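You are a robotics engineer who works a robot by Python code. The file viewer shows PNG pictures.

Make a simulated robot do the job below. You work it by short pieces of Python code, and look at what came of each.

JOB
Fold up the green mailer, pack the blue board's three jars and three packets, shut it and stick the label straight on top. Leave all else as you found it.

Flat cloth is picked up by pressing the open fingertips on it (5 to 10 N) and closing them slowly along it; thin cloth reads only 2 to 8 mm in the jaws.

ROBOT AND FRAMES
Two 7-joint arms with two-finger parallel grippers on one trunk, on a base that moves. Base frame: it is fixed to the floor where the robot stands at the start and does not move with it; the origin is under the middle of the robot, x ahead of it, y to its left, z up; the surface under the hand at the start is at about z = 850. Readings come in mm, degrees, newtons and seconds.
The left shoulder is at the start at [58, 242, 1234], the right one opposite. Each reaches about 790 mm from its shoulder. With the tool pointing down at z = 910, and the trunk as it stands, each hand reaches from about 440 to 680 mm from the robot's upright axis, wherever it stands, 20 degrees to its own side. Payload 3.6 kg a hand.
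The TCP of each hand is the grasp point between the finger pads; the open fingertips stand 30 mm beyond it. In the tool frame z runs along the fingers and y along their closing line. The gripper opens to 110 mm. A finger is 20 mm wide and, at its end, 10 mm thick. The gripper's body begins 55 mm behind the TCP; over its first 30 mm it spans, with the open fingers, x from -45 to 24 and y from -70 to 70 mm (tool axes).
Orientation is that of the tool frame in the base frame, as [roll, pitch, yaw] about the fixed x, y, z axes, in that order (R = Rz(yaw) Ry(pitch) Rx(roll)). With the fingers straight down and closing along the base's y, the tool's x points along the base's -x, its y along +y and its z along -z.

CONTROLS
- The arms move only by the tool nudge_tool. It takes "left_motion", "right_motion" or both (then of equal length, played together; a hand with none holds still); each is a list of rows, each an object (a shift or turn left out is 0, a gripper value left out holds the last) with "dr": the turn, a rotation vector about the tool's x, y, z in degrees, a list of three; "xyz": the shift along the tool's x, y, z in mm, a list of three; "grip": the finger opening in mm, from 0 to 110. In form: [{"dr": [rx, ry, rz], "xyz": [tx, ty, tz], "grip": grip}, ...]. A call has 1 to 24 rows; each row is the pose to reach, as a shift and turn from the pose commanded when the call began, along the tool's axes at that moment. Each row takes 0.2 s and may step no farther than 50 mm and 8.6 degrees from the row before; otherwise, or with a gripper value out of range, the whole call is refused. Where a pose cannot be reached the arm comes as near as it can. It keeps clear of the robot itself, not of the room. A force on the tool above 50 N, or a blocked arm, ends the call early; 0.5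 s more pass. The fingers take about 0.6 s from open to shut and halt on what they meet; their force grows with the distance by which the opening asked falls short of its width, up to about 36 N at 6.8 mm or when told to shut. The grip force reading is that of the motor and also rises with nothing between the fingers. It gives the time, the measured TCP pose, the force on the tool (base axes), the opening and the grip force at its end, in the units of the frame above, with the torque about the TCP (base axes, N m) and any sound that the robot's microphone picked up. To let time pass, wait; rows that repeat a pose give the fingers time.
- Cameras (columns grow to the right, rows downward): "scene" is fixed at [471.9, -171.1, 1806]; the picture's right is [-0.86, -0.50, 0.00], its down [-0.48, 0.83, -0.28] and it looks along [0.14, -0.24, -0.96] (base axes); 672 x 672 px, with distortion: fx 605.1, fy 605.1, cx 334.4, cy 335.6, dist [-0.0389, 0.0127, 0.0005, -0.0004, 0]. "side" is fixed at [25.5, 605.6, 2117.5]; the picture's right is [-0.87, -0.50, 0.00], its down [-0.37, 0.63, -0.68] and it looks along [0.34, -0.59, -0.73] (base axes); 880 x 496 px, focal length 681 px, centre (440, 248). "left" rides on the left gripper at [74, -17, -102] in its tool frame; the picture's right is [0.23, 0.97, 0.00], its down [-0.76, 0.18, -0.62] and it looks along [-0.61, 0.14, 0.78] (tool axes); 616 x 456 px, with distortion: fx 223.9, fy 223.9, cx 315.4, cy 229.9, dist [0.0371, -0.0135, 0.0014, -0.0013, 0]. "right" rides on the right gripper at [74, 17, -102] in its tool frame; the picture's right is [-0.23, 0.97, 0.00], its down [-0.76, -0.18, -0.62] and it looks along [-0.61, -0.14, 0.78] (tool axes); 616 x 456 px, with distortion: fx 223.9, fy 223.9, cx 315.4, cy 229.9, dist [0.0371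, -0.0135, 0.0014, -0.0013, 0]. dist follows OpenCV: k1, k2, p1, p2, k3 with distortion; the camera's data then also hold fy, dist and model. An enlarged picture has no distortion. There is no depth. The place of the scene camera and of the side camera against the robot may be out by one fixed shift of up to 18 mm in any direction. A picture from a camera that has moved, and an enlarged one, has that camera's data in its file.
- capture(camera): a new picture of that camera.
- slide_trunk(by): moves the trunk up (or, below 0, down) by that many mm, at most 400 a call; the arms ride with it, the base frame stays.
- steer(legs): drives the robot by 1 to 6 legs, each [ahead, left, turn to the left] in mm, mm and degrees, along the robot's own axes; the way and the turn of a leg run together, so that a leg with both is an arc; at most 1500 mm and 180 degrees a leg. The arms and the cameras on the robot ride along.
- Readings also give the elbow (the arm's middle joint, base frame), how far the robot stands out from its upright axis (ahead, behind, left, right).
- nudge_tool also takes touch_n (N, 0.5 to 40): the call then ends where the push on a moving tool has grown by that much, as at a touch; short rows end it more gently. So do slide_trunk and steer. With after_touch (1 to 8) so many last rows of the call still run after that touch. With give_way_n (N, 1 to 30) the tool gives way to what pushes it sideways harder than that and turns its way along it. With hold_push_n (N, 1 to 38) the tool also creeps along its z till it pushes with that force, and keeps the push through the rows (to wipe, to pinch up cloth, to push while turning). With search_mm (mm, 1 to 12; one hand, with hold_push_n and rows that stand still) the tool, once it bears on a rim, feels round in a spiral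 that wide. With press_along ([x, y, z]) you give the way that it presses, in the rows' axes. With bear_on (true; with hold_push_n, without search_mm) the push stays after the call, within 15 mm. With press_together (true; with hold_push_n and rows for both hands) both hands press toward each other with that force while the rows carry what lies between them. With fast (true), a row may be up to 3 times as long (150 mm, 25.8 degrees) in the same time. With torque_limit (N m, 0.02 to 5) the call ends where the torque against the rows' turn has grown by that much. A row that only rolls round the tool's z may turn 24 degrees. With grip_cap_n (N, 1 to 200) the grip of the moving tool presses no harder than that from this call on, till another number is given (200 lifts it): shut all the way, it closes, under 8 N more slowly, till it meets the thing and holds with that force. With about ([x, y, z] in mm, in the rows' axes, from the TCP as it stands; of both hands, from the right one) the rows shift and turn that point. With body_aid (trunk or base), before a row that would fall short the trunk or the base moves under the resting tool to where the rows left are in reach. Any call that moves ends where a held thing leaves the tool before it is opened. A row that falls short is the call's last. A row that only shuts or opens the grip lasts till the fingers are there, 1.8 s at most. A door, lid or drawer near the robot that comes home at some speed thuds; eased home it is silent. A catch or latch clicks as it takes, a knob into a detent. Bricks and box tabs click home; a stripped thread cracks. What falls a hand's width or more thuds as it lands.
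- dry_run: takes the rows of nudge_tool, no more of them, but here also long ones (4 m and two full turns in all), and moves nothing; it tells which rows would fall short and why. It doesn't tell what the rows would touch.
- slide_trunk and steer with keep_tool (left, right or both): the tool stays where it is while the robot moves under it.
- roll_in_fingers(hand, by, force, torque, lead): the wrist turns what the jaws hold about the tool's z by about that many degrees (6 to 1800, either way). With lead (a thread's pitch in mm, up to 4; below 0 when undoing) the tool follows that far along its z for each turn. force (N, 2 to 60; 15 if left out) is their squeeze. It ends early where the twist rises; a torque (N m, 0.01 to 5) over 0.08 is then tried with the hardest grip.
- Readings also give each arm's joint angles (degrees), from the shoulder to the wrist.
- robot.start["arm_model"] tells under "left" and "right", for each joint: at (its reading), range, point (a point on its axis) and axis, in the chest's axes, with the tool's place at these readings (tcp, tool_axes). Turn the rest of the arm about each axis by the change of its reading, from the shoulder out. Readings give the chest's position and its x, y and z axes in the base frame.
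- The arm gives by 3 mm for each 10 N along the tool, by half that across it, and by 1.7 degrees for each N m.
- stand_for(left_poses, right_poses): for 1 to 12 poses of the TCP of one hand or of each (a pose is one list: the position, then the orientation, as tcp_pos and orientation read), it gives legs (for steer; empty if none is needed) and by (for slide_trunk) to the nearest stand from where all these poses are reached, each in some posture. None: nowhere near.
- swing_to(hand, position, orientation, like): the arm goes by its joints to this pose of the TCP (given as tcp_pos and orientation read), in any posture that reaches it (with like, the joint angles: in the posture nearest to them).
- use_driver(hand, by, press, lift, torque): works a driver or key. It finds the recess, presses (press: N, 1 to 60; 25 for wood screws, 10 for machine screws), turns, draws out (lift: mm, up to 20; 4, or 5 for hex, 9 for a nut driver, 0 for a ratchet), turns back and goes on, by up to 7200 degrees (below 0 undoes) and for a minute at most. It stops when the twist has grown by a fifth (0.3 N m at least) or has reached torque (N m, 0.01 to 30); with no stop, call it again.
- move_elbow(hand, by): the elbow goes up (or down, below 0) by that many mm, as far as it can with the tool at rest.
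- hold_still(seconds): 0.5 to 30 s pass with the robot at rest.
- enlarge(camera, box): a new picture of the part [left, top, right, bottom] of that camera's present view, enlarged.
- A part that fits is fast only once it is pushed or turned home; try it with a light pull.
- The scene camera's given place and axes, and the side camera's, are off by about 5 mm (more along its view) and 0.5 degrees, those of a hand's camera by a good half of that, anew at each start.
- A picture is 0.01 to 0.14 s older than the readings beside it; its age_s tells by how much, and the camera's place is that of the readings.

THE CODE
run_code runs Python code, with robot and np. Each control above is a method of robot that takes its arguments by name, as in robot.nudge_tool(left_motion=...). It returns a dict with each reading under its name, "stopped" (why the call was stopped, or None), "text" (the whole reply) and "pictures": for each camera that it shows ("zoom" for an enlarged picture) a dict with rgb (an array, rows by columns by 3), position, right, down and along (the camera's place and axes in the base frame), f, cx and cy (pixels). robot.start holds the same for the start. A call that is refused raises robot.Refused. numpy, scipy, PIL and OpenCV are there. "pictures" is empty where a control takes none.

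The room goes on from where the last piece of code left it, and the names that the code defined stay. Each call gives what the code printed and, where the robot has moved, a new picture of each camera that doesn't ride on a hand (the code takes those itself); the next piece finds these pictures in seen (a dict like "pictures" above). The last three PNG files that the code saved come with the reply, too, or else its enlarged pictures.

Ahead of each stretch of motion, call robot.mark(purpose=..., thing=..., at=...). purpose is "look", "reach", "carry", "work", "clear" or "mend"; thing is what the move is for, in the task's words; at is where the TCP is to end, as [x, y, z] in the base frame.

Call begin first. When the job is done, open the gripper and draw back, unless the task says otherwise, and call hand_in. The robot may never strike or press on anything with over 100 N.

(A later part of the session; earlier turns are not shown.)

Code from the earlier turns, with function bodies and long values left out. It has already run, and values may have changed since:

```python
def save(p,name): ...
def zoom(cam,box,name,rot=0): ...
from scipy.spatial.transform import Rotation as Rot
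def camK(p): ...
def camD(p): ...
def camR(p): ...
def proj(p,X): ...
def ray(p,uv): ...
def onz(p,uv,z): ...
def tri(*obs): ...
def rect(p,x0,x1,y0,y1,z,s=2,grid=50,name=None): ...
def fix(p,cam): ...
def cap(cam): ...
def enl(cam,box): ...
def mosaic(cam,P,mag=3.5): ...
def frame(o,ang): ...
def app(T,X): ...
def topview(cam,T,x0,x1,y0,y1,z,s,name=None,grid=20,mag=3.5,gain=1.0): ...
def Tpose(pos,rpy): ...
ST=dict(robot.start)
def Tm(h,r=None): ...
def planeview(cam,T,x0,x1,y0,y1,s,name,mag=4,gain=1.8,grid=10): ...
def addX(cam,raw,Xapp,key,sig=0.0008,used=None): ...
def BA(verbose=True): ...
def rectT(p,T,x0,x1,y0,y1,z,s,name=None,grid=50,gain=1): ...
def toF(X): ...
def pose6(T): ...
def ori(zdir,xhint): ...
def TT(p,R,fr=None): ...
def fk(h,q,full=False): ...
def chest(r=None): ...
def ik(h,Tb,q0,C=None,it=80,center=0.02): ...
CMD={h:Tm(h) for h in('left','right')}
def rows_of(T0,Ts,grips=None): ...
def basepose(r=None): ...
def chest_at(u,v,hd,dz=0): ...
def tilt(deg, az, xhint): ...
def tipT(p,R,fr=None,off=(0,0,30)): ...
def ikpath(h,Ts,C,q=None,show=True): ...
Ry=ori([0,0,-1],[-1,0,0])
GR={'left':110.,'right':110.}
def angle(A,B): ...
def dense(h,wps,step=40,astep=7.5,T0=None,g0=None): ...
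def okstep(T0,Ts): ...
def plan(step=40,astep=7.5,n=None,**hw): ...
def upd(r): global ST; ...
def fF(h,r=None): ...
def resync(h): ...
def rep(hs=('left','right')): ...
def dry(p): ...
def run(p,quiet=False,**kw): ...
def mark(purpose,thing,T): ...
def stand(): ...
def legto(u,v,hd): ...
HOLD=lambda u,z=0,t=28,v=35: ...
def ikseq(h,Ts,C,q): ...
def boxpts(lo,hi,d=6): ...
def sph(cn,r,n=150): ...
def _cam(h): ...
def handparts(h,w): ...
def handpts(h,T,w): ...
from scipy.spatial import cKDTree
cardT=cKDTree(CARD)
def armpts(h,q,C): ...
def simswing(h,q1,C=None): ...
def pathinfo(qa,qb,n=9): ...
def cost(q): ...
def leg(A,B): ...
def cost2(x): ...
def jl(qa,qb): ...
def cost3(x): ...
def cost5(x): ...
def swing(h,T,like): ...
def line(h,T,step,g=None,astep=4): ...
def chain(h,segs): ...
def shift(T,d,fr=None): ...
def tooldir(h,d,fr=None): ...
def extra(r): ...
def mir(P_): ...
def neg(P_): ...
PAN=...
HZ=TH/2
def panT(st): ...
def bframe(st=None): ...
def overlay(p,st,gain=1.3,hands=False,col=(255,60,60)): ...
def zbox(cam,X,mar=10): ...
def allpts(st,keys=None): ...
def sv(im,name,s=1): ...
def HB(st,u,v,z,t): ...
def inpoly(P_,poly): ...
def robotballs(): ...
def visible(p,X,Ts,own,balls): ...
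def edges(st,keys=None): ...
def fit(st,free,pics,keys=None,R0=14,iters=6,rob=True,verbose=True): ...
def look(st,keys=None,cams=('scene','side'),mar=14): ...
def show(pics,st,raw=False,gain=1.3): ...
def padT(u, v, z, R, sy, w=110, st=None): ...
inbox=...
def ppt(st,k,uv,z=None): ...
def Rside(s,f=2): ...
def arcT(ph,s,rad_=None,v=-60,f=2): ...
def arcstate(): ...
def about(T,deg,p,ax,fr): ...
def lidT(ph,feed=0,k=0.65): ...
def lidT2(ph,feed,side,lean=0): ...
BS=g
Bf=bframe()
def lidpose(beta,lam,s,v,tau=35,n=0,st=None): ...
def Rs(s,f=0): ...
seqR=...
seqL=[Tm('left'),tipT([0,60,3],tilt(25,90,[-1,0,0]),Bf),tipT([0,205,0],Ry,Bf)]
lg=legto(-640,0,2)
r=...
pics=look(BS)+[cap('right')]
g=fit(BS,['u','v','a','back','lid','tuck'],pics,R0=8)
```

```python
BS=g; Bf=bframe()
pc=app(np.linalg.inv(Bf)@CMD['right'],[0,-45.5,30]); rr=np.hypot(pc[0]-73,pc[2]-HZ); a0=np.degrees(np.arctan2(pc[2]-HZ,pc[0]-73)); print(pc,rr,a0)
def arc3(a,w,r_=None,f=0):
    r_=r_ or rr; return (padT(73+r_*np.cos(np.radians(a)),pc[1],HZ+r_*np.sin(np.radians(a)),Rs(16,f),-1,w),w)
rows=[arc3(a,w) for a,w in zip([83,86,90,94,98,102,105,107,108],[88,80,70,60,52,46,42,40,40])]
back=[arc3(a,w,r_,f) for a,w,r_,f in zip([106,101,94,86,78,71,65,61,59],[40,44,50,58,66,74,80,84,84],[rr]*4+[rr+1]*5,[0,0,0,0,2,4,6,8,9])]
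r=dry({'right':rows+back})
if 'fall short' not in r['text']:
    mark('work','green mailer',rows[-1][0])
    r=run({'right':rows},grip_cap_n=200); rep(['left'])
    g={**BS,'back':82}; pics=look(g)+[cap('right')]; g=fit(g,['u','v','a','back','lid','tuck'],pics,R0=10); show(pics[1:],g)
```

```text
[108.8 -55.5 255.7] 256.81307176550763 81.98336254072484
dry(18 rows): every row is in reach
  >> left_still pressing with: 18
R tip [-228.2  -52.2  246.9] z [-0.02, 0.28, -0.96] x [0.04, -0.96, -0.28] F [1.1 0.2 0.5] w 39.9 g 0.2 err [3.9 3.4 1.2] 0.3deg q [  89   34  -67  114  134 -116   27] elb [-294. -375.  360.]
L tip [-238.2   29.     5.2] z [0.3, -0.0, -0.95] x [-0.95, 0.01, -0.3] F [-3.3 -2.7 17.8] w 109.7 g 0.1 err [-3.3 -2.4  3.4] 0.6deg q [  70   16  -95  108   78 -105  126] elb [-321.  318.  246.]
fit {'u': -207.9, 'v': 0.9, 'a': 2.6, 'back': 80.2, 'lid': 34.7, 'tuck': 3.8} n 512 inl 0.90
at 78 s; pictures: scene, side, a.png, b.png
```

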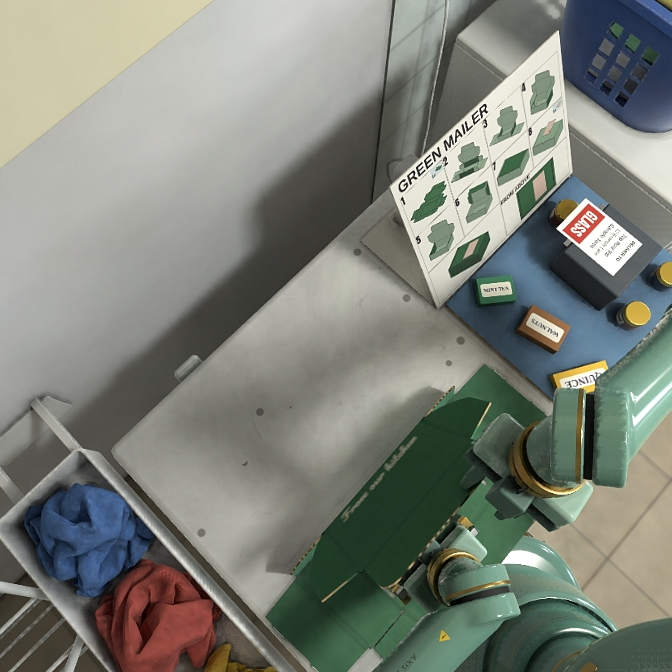

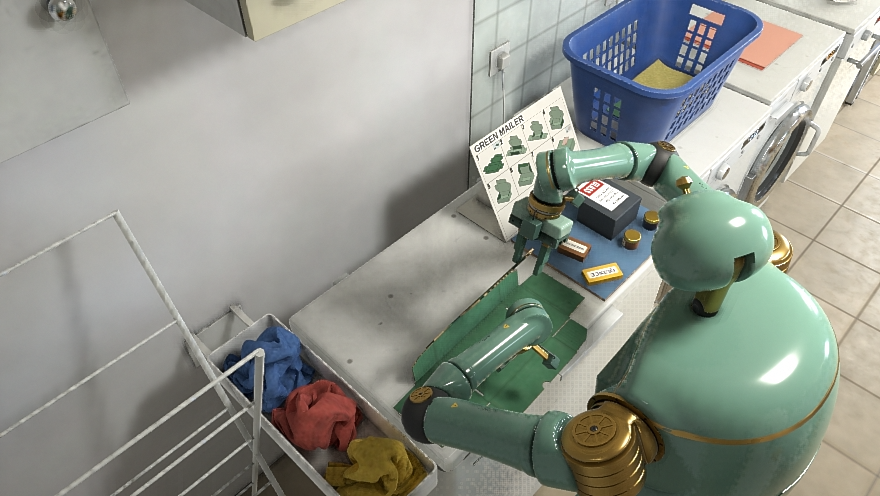

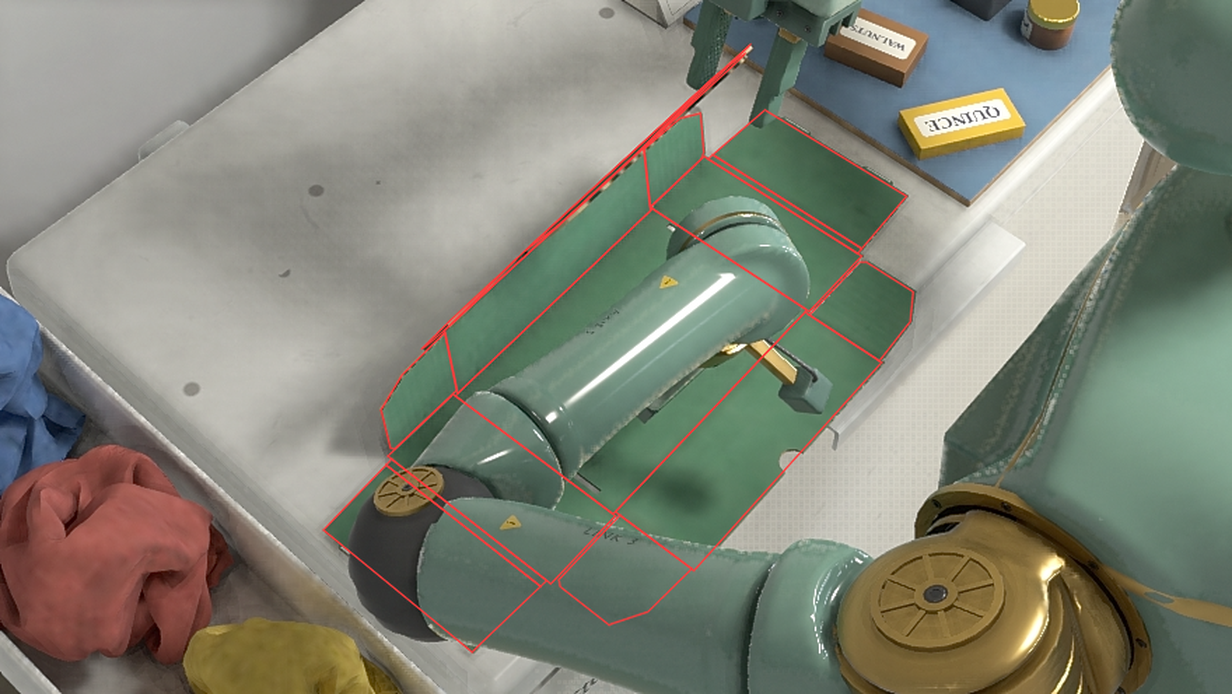

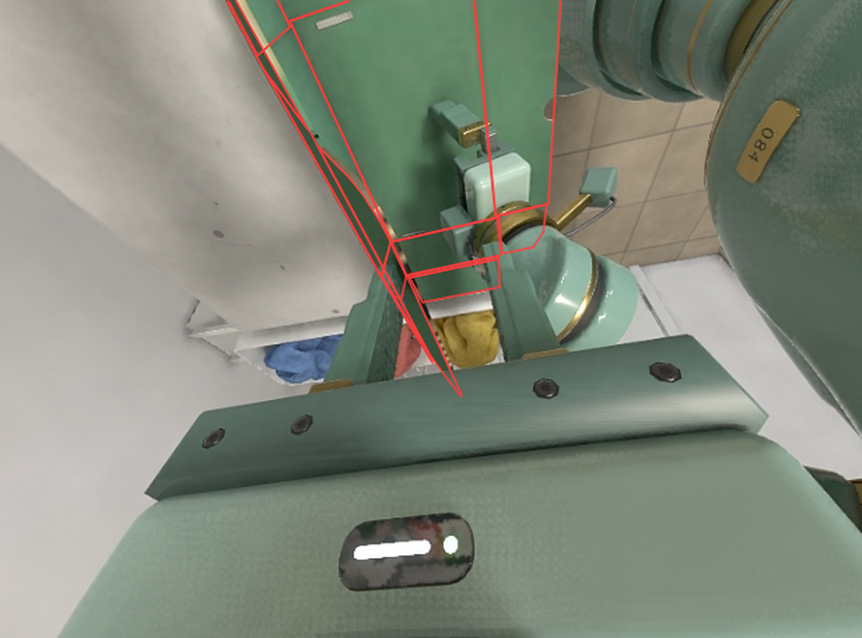

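```python
BSmax=g
mark('work','green mailer',back[-1][0])
r=run({'right':back}); rep(['left'])
g={**BS,'back':58,'lid':15,'tuck':0}; pics=look(g)+[cap('right')]; g=fit(g,['u','v','a','back','lid','tuck'],pics,R0=16); g=fit(g,['u','v','a','back','lid','tuck','fR','fL','eBR','eBL'],pics,R0=5); show(pics,g)
```

```text
>> left_still pressing with: 18
R tip [-38.5 -47.2 230.9] z [-0.18, 0.27, -0.95] x [0.04, -0.96, -0.28] F [ 0.1 -0.5 -0.2] w 84.4 g 0.3 err [3.3 1.4 2.1] 0.7deg q [  94    4  -64   33  133 -129  -15] elb [-263. -218.  387.]
L tip [-238.2   29.     5.2] z [0.3, -0.0, -0.95] x [-0.95, 0.01, -0.3] F [-3.4 -1.6 17.1] w 109.7 g 0.0 err [-3.3 -2.4  3.4] 0.6deg q [  70   16  -95  108   78 -105  126] elb [-321.  318.  246.]
fit {'u': -208.3, 'v': 0.5, 'a': 2.6, 'back': 44.0, 'lid': 36.4, 'tuck': -19.9} n 698 inl 0.90
fit {'u': -208.3, 'v': 0.9, 'a': 2.6, 'back': 43.9, 'lid': 37.0, 'tuck': -21.7, 'fR': -4.7, 'fL': -11.9, 'eBR': 1.6, 'eBL': 1.8} n 701 inl 0.91
at 80 s; pictures: scene, side, a.png, b.png, c.png
```

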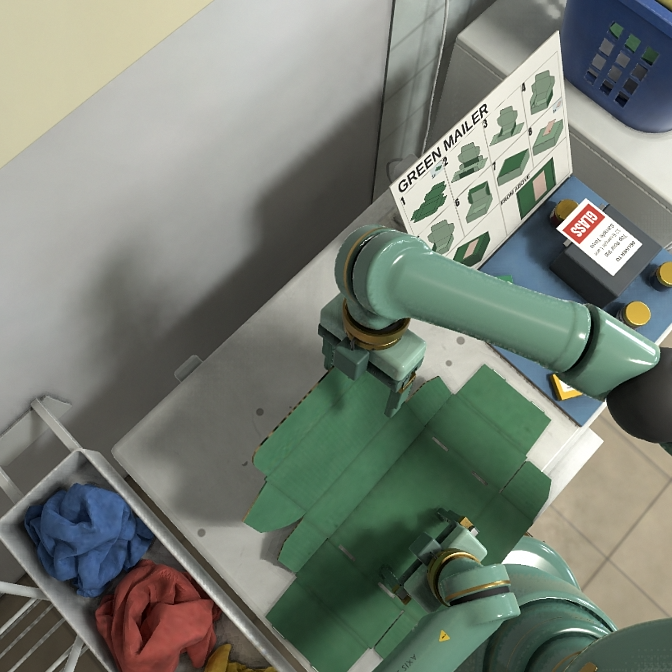

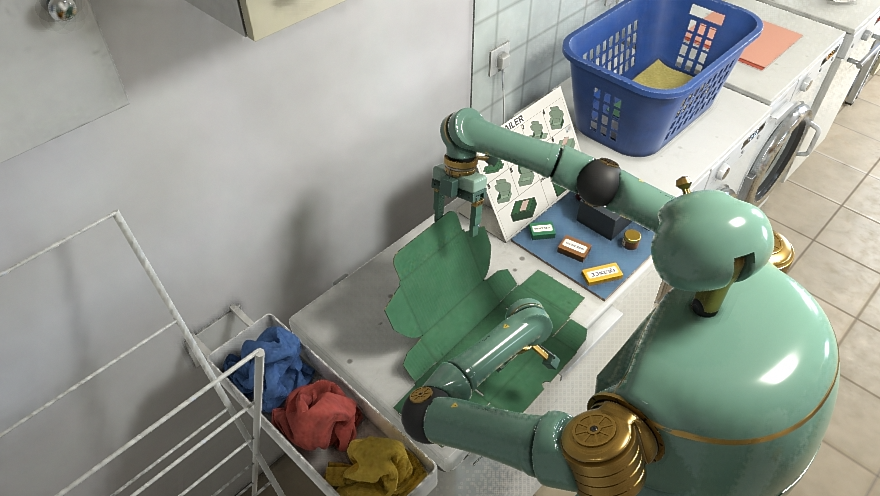

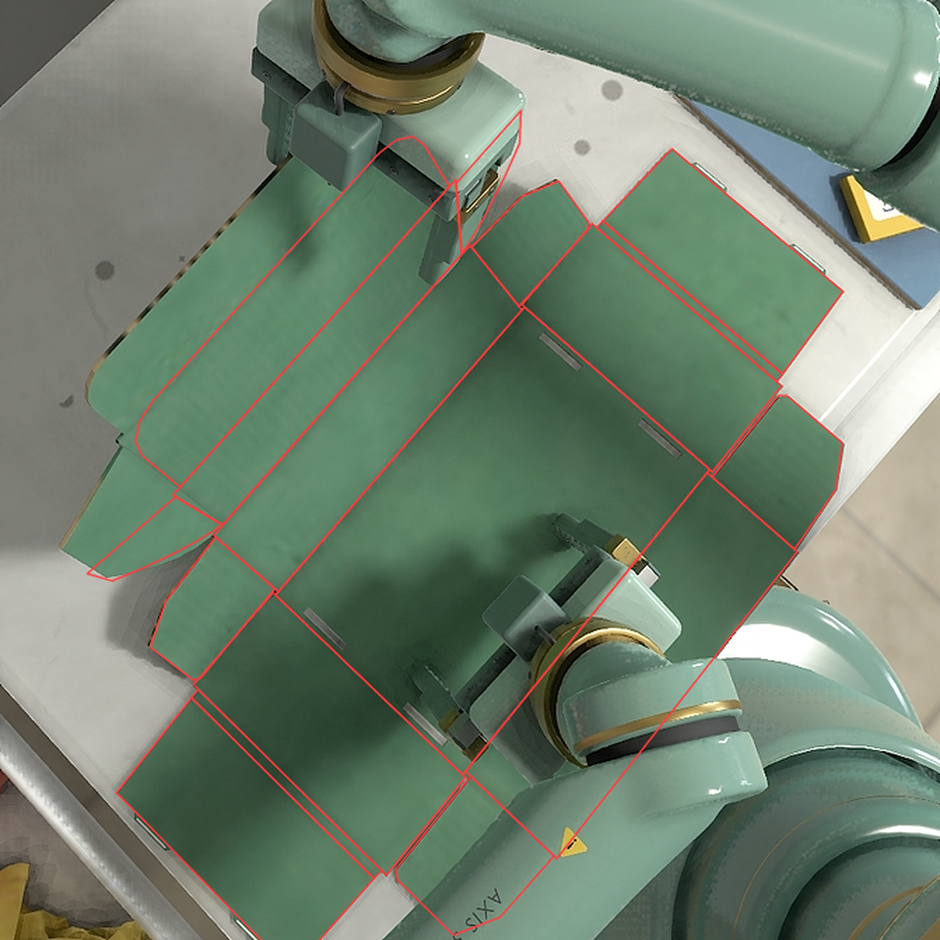

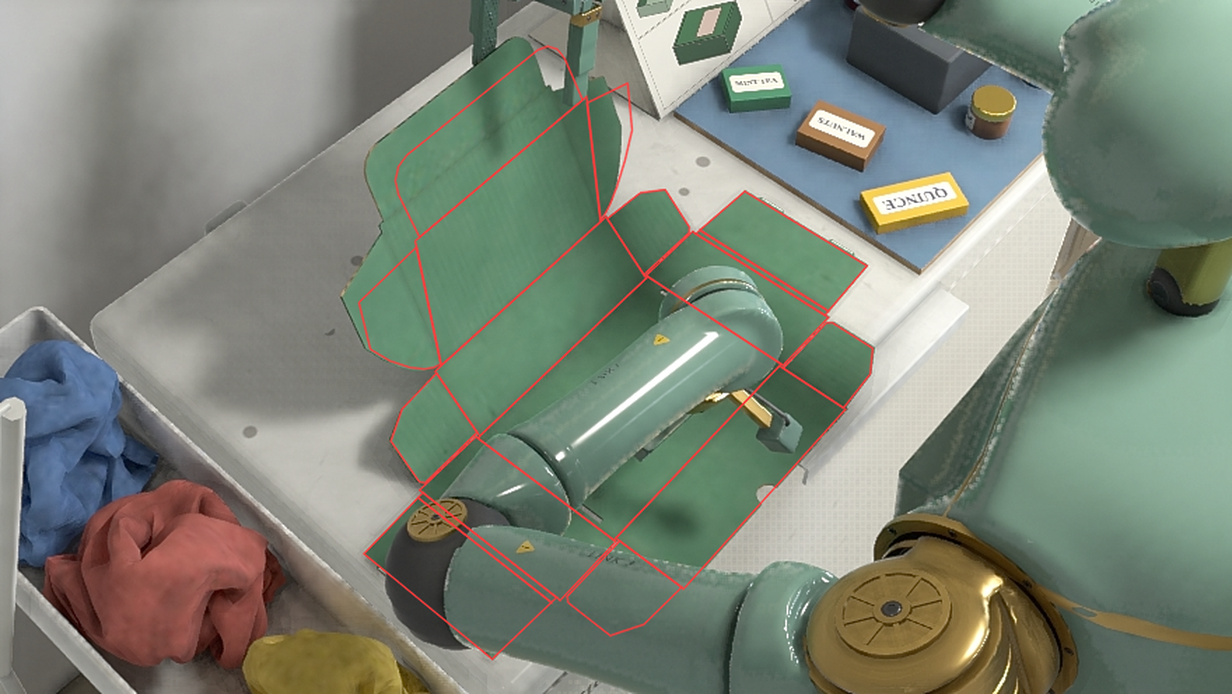

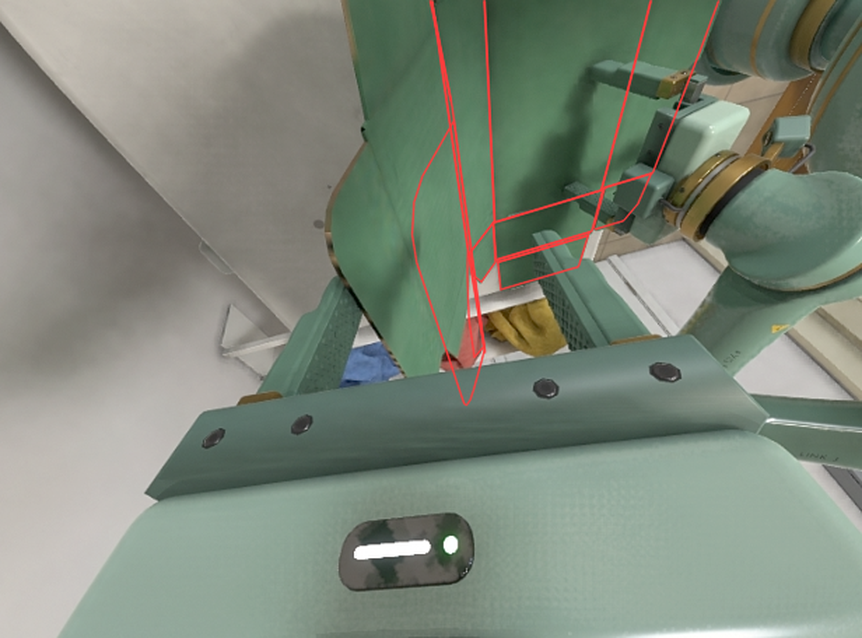

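```python
g={**BS,'back':44,'lid':20,'tuck':0}; g=fit(g,['u','v','a','back','lid','tuck'],pics,R0=8); g2=fit(g,['back','lid','tuck','fR','fL','eBR','eBL'],pics,R0=4); show(pics[1:],g)
print(ppt(g,'tuck',(348.8,-60)),inbox('right',[0,-42.2,30],g))
```

```text
fit {'u': -208.3, 'v': 0.9, 'a': 2.6, 'back': 45.7, 'lid': 18.9, 'tuck': -0.2} n 662 inl 0.96
fit {'back': 44.9, 'lid': 19.5, 'tuck': 1.2, 'fR': 0.8, 'fL': 2.5, 'eBR': 1.1, 'eBL': 1.5} n 659 inl 0.97
[209.9 -60.  237.6] [209.1 -53.9 224.3]
at 80 s; pictures: a.png, b.png
```

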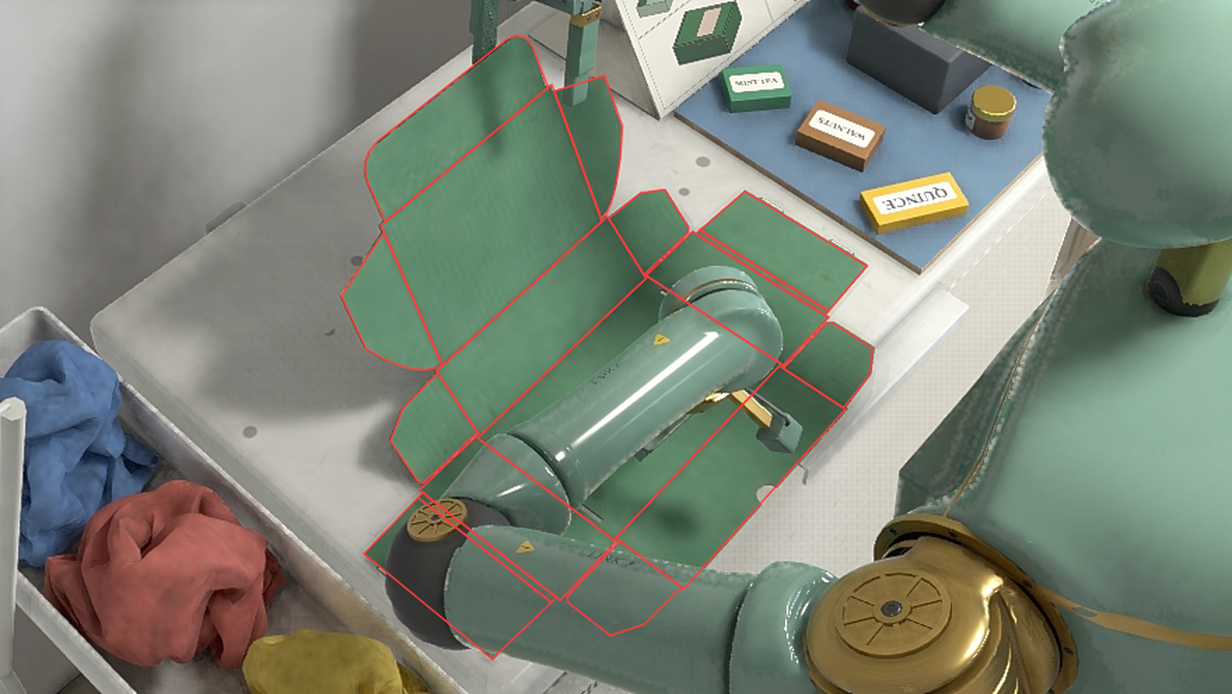

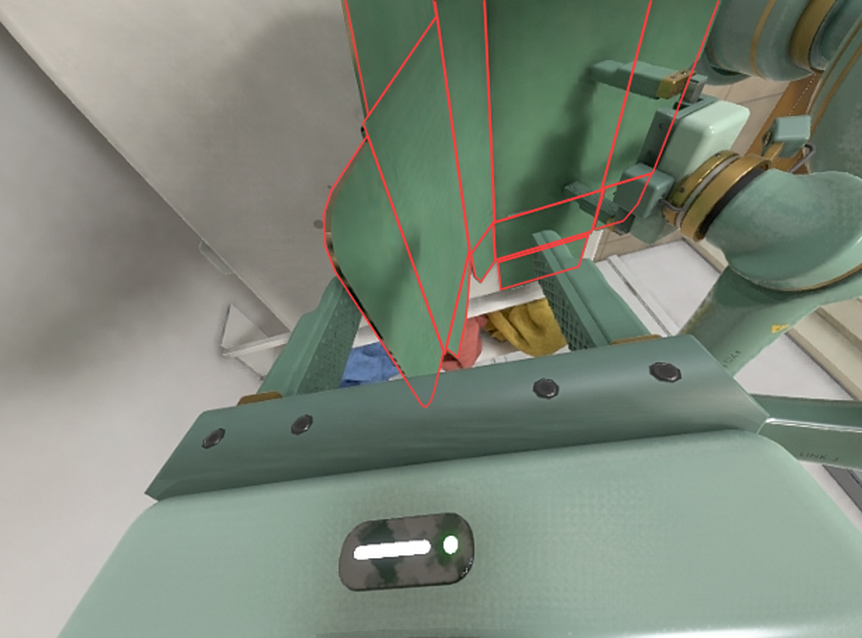

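```python
BS=g; Bf=bframe()
_PS={}
for k,(par,poly,hp,ax) in PAN.items():
    pl=np.array(poly,float); lo,hi=pl.min(0),pl.max(0)
    G=np.stack(np.meshgrid(np.arange(lo[0],hi[0],3.),np.arange(lo[1],hi[1],3.)),-1).reshape(-1,2); G=G[inpoly(G,poly)]
    E=np.vstack([np.linspace(a,b,max(2,int(np.linalg.norm(a-b)/2))) for a,b in zip(pl,np.roll(pl,-1,0))])
    G=np.vstack([G,E]); _PS[k]=cKDTree(np.c_[G,np.full(len(G),HZ)])
def clear(h,T,w,st,lim=12,skip=(),other=None):
    out=[]; Ts=panT(st); parts=handparts(h,w)
    for pn,P_ in parts.items():
        X=app(T,P_)
        for k,M in Ts.items():
            if (pn,k) in skip or k in skip: continue
            d=_PS[k].query(app(np.linalg.inv(M),X),distance_upper_bound=lim+1.4)[0].min()-1.2
            if d<lim: out.append('%s/%s %.0f'%(pn,k,d))
        Xf=toF(X); d=cardT.query(Xf,distance_upper_bound=60)[0].min()
        if d<30: out.append('%s/card %.0f'%(pn,d))
        if pn[0]!='f' and Xf[:,2].min()<25: out.append('%s/low %.0f'%(pn,Xf[:,2].min()))
    o='left' if h=='right' else 'right'; To,wo=other if other else (CMD[o],GR[o])
    d=cKDTree(handpts(o,To,wo)[::2]).query(handpts(h,T,w)[::2])[0].min()
    if d<35: out.append('other %.0f'%d)
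    return out
def blend(h,k=0.6):
    A,B=CMD[h],Tm(h); M=A.copy(); M[:3,3]+=k*(B[:3,3]-A[:3,3])
    M[:3,:3]=A[:3,:3]@Rot.from_rotvec(k*Rot.from_matrix(A[:3,:3].T@B[:3,:3]).as_rotvec()).as_matrix(); CMD[h]=M
blend('right',0.8)
way=[(55,82,193,-57,72,60),(59,88,165,-62,58,44),(59,87,125,-76,43,40),(59,86,90,-90,36,40),(59,85,62,-106,34,40)]
wps=[(lidpose(b,l,s,v,t,n=w/2-1.4),w) for b,l,s,v,t,w in way]
for (b,l,s,v,t,w),(T,_) in zip(way,wps): print(s,clear('right',T,w,{**BS,'back':b,'lid':l-b,'tuck':0}))
p=plan(right=wps,step=25,astep=6); dry(p)
for b,l in ((90,95),(110,95),(125,95),(140,98),(150,100),(125,75),(90,50)):
    T=lidpose(b,l,62,-106,34); print(b,l,clear('right',T,2,{**BS,'back':b,'lid':l-b,'tuck':0},skip=('fR','lid')),'L:',clear('left',Tm('left'),110,{**BS,'back':b,'lid':l-b,'tuck':0},lim=25,skip=('base','oL','front')))
dry({'right':[wps[1],wps[-1]]+[(lidpose(b,l,62,-106,34),None) for b,l in ((90,95),(110,95),(125,95),(140,98),(150,100),(125,75),(90,60))]})
```

```text
193 ['f-/tuck 0']
165 ['f-/tuck 0']
125 ['f-/lid 0', 'f-/fR 1', 'f-/tuck 0']
90 ['f-/lid 0', 'f-/fR 0', 'body/fR 8']
62 ['f-/lid 0', 'f-/fR 0', 'body/fR 5']
dry(11 rows): every row is in reach
90 95 [] L: []
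110 95 [] L: []
125 95 [] L: []
140 98 [] L: ['body/lid 23']
150 100 [] L: ['body/lid 13', 'wrist/lid 21', 'wrist/tuck 15']
125 75 [] L: []
90 50 [] L: []
dry(9 rows): every row is in reach
at 80 s; pictures: scene, side
```

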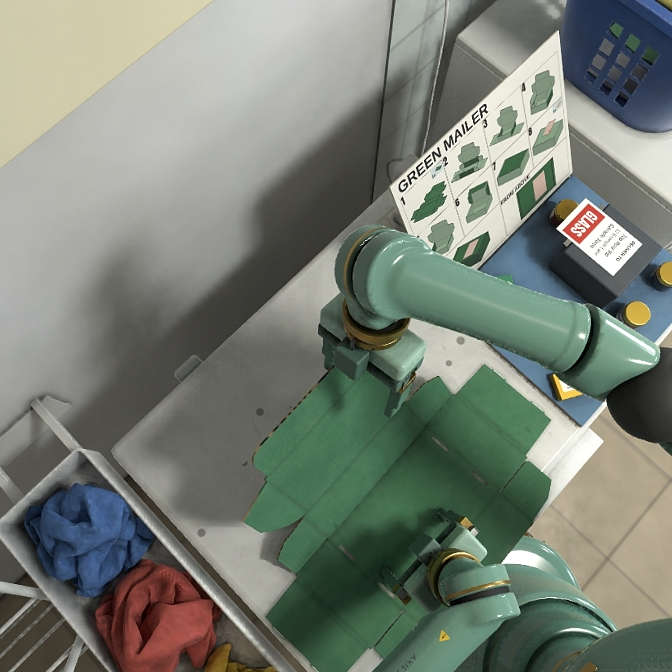

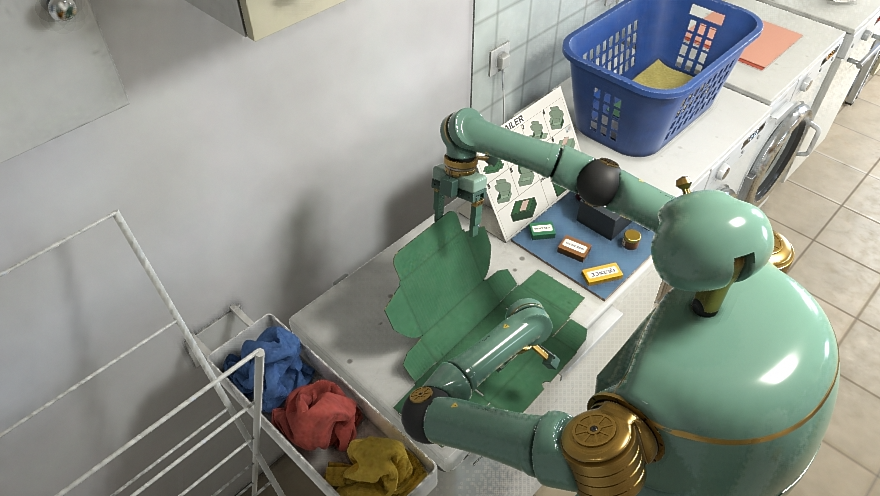

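```python
def leanback(T,w,deg): # turn about the far pad's tip edge so that the finger's root goes behind the lid
    M=np.eye(4); R=Rot.from_rotvec([np.radians(deg),0,0]).as_matrix(); p_=np.array([0,-w/2,30]); M[:3,:3]=R; M[:3,3]=p_-R@p_; return T@M
t_=leanback(wps[2][0],40,-6); print(app(np.linalg.inv(Bf),[t_[:3,3],wps[2][0][:3,3]]))
sg=-1 if app(np.linalg.inv(Bf),t_[:3,3])[0]>app(np.linalg.inv(Bf),wps[2][0][:3,3])[0] else 1
wps2=[(leanback(T,w,sg*d),w) for (T,w),d in zip(wps,[3,6,6,5,2])]
p=plan(right=wps2,step=20,astep=5); r=dry(p)
if 'fall short' not in r['text']:
    mark('reach','green mailer',wps2[-1][0])
    r=run(p); rep(['left'])
    g={**BS,'back':59,'lid':26}; pics=look(g)+[cap('right')]; g=fit(g,['u','v','a','back','lid','tuck','fR'],pics,R0=10); show(pics,g)
```

```text
[[100.5 -99.3 207.3]
 [ 97.2 -97.9 206.2]]
dry(13 rows): every row is in reach
  >> left_still pressing with: 18
R tip [-109.1 -100.2  124.6] z [-0.12, 0.82, -0.55] x [-0.04, -0.56, -0.83] F [ 1.9 -0.3  0.2] w 40.0 g 0.7 err [-0.6  1.1  0.9] 0.2deg q [  52   31  -36   74  133 -103  -34] elb [-353. -372.  209.]
L tip [-238.1   29.1    5.2] z [0.3, -0.0, -0.95] x [-0.95, 0.01, -0.3] F [-2.8 -2.5 18.7] w 109.7 g 0.0 err [-3.3 -2.3  3.4] 0.6deg q [  70   16  -95  108   78 -106  126] elb [-321.  320.  244.]
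fit {'u': -208.4, 'v': 1.0, 'a': 2.6, 'back': 61.0, 'lid': 21.9, 'tuck': 3.9, 'fR': 0.4} n 732 inl 0.96
at 83 s; pictures: scene, side, a.png, b.png, c.png
```

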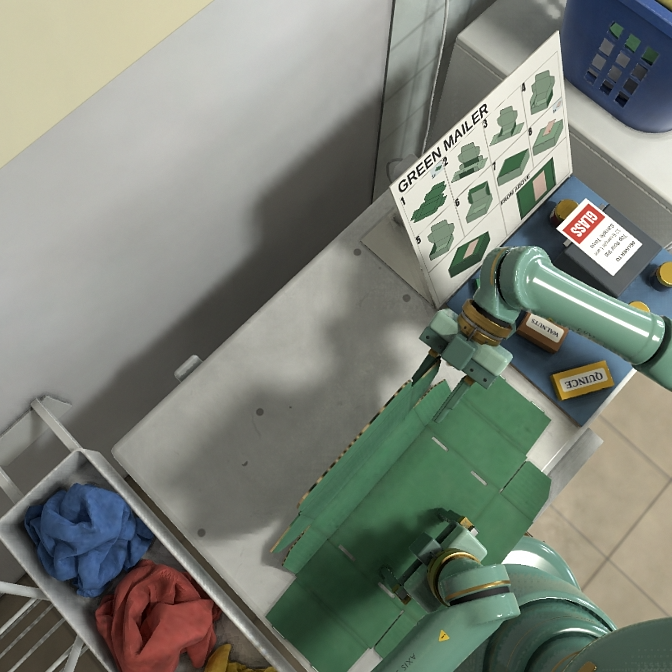

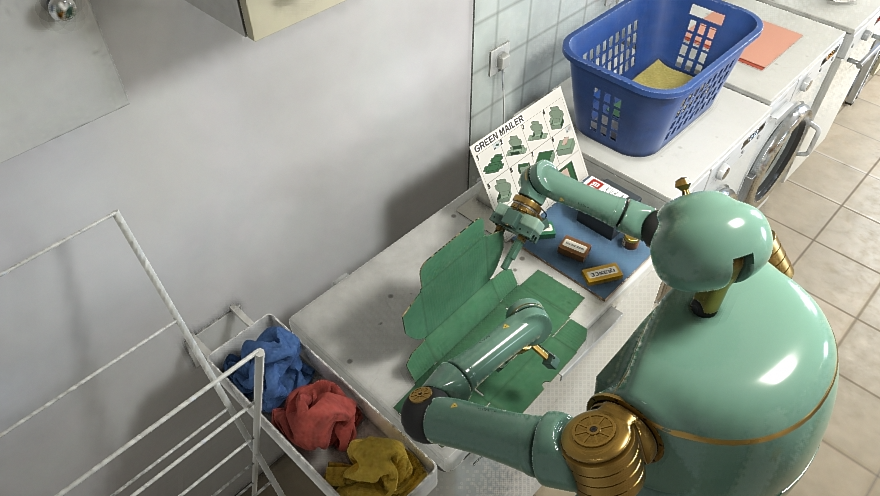

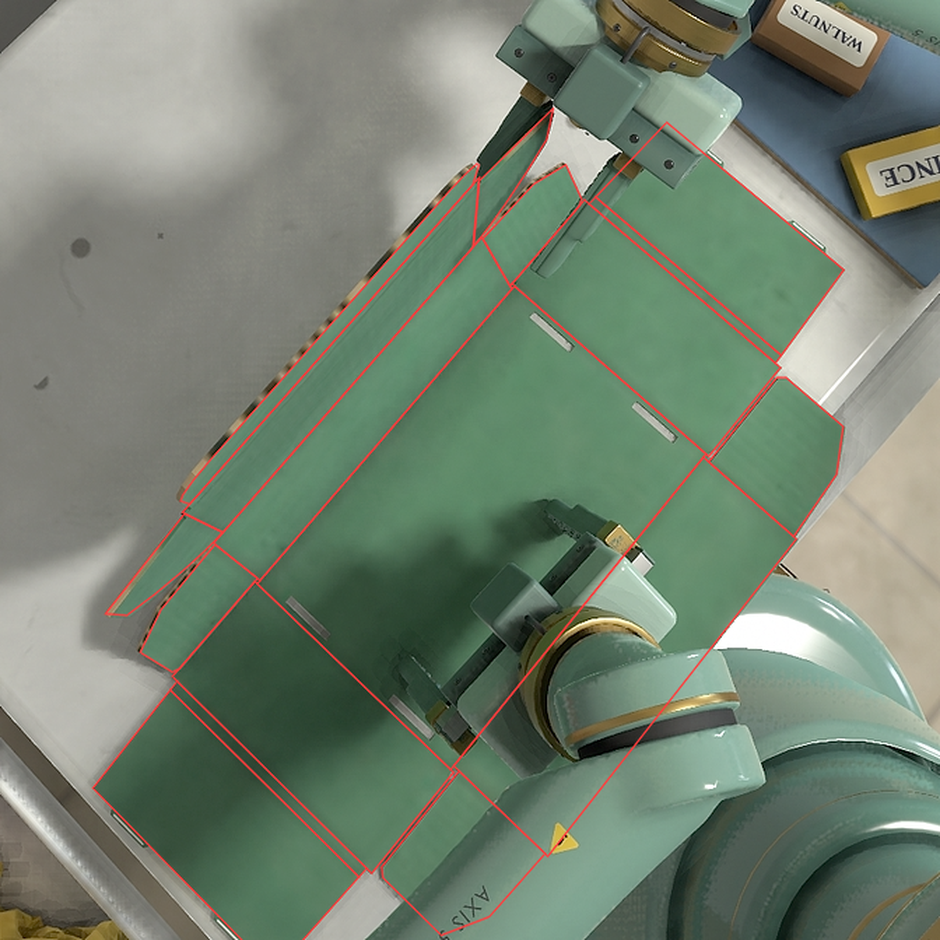

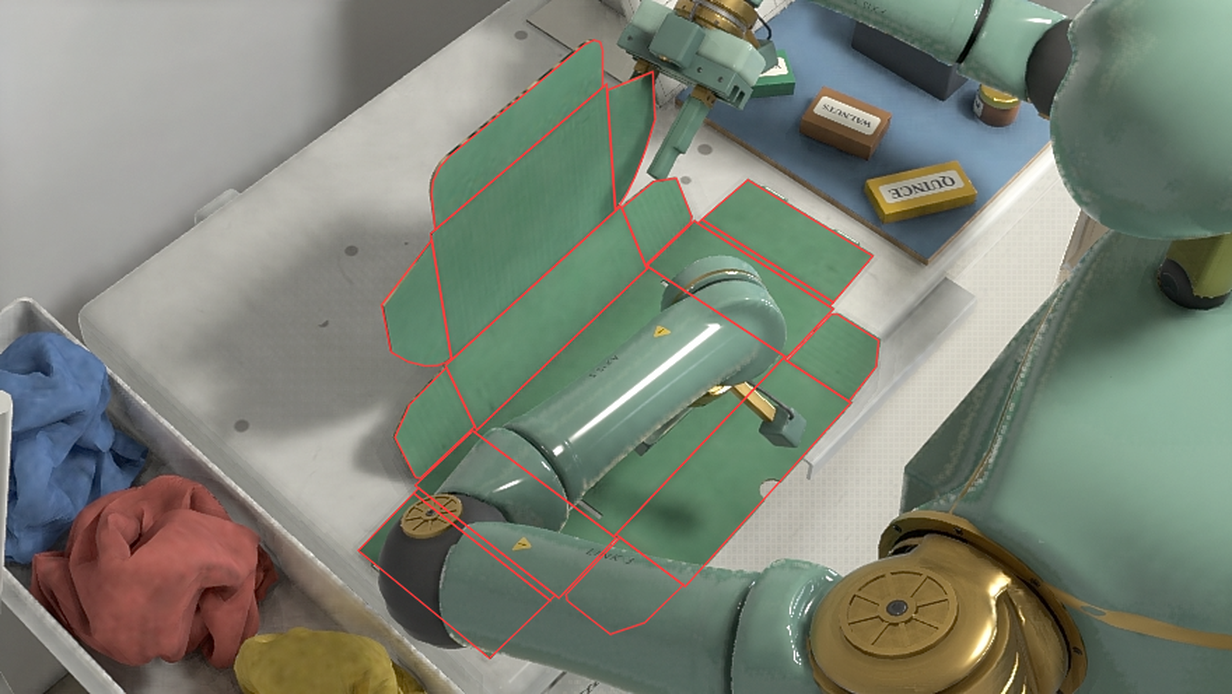

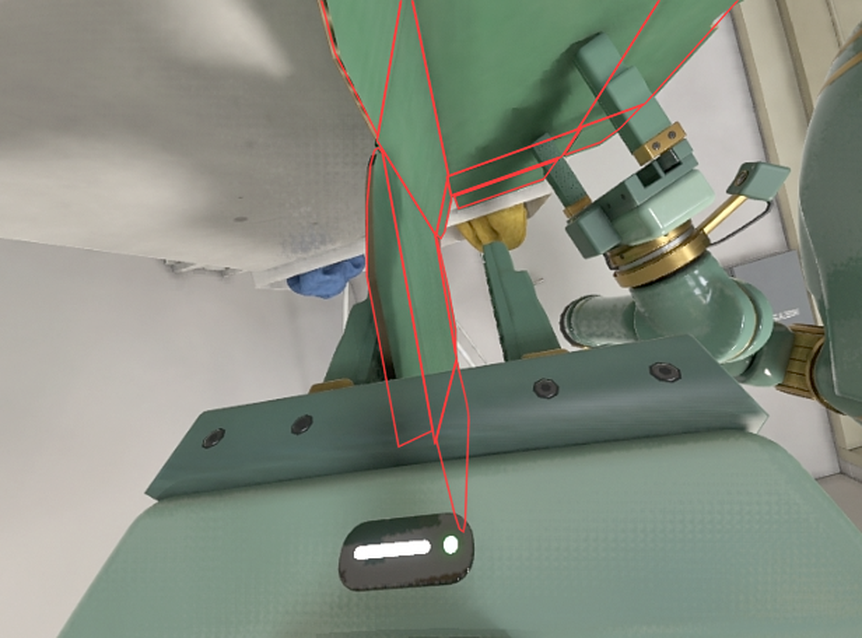

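```python
BS=g; Bf=bframe()
T_g=lidpose(61,83.5,62,-106,34)
mark('work','green mailer',T_g)
CMD['left']=Tm('left')
r=run({'left':[(CMD['left'],None)]*4},hold_push_n=30,press_along=tooldir('left',[0,0,-1]),bear_on=True)
rows=line('right',T_g,5,g=0); rows+=[rows[-1]]
r=run({'right':rows}); print(ST['right_torque'])
def foldrows(pts,n):
    pts=np.array(pts,float); t=np.r_[0,np.cumsum(np.abs(np.diff(pts,axis=0)).max(1))]
    return [(lidpose(np.interp(s,t,pts[:,0]),np.interp(s,t,pts[:,1]),62,-106,34),None) for s in np.linspace(0,t[-1],n+1)[1:]]
rows=foldrows([(61,83.5),(90,98),(110,102),(124,103)],14); rows+=[rows[-1]]*2
mark('work','green mailer',rows[-1][0])
r=run({'right':rows}); print(ST['right_torque']); rep(['left'])
g={**BS,'back':122,'lid':-19}; pics=look(g)+[cap('right')]; g=fit(g,['u','v','a','back','lid','tuck','fR'],pics,R0=10); show(pics,g)
```

```text
>> left_mean force: [-4.12, 0.23, 27.57] ; left_still pressing with: 30 ; right_mean force: [0.9, -0.82, -0.1]
L tip [-238.1   29.     5.1] z [0.3, -0.0, -0.95] x [-0.95, 0.01, -0.3] F [-4.4 -1.  31.4] w 109.7 g 0.1 err [-2.1 -0.1  9.2] 0.0deg q [  70   16  -95  108   78 -106  126] elb [-321.  320.  244.]
  >> left_still pressing with: 30
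R tip [-90.8 -98.5 121.4] z [-0.11, 0.82, -0.56] x [-0.07, -0.57, -0.82] F [-0.4 -2.5  0.3] w 2.2 g 36.4 err [-0.   1.4 -1.2] 0.4deg q [  55   29  -36   69  132 -103  -34] elb [-345. -360.  213.]
[0.02, 0.05, 0.0]
  >> left_mean force: [-5.07, 1.31, 30.87] ; left_still pressing with: 30 ; right_mean force: [5.48, -2.01, -1.72]
R tip [-180.1 -103.5  121.7] z [0.11, 0.83, -0.55] x [0.22, -0.56, -0.8] F [ 6.4  0.3 -1.2] w 2.8 g 36.1 err [2.1 0.6 3.3] 1.4deg q [ 29  41 -24 108 114 -83 -43] elb [-445. -419.  169.]
[-0.35, -0.52, -0.26]
L tip [-240.3   31.5    5.8] z [0.3, -0.01, -0.95] x [-0.95, 0.02, -0.3] F [-5.3 -0.1 31.5] w 110.2 g 0.0 err [-4.2  2.5  9.9] 0.6deg q [  70   16  -95  108   78 -105  125] elb [-321.  320.  244.]
fit {'u': -209.4, 'v': 0.3, 'a': 2.0, 'back': 116.7, 'lid': -12.3, 'tuck': 3.0, 'fR': -1.8} n 621 inl 0.90
at 89 s; pictures: scene, side, a.png, b.png, c.png
```

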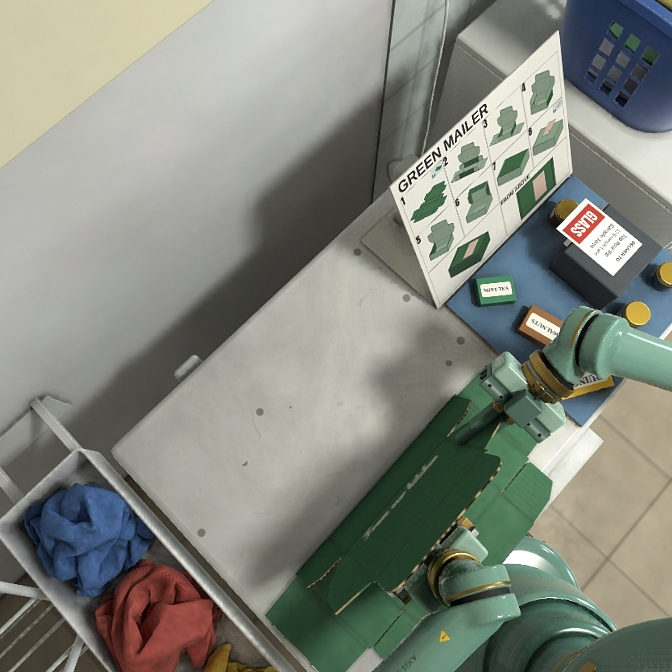

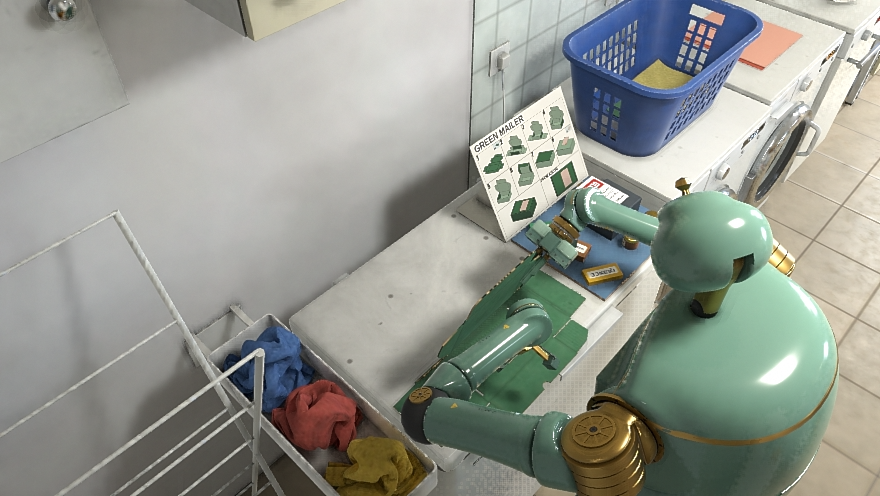

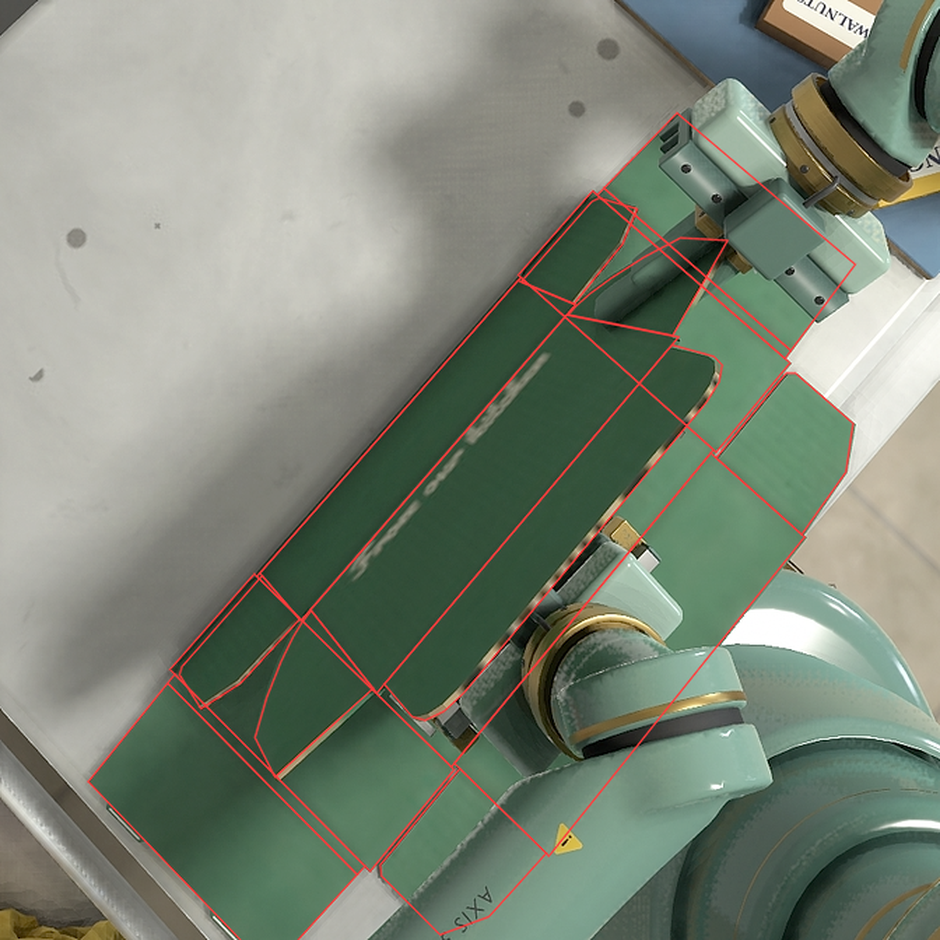

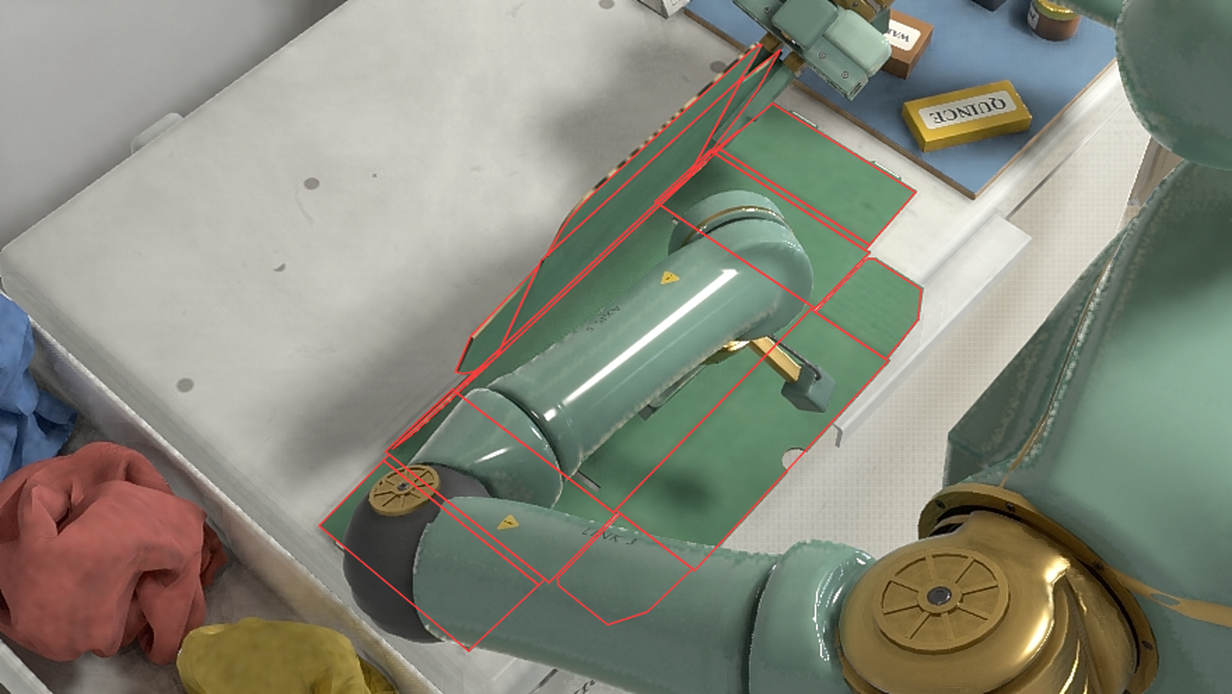

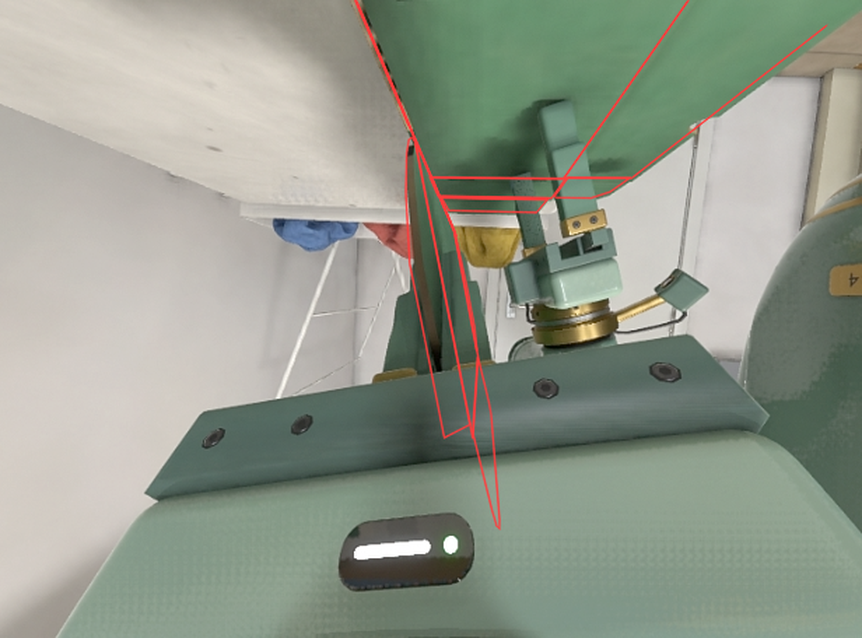

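```python
BS=g
rows=foldrows([(124,103),(134,99),(135,86),(134,74)],9); rows+=[rows[-1]]*2
dry({'right':rows})
mark('work','green mailer',rows[-1][0])
r=run({'right':rows}); print(ST['right_torque']); rep(['left'])
g={**BS,'back':126,'lid':-50}; pics=look(g)+[cap('right')]; g=fit(g,['u','v','a','back','lid','tuck','fR'],pics,R0=10); show(pics[:2],g)
```

```text
dry(11 rows): every row is in reach
  >> left_mean force: [-4.31, 1.15, 30.05] ; left_still pressing with: 30 ; right_mean force: [4.62, -0.81, 3.47]
R tip [-161.1 -104.2  115.5] z [-0.17, 0.82, -0.55] x [-0.19, -0.57, -0.8] F [5.4 0.3 2.8] w 2.8 g 36.1 err [ 1.5 -0.   5.6] 1.5deg q [ 46  38 -38  86 135 -98 -24] elb [-386. -403.  202.]
[-0.25, -0.53, -0.07]
L tip [-240.3   31.5    5.8] z [0.3, -0.01, -0.95] x [-0.95, 0.02, -0.3] F [-4.3  0.2 30.9] w 110.2 g 0.1 err [-4.2  2.5  9.9] 0.6deg q [  70   16  -95  108   78 -105  125] elb [-321.  320.  244.]
fit {'u': -208.7, 'v': 0.2, 'a': 2.0, 'back': 129.1, 'lid': -53.2, 'tuck': 2.9, 'fR': -1.3} n 714 inl 0.90
at 91 s; pictures: scene, side, a.png, b.png
```

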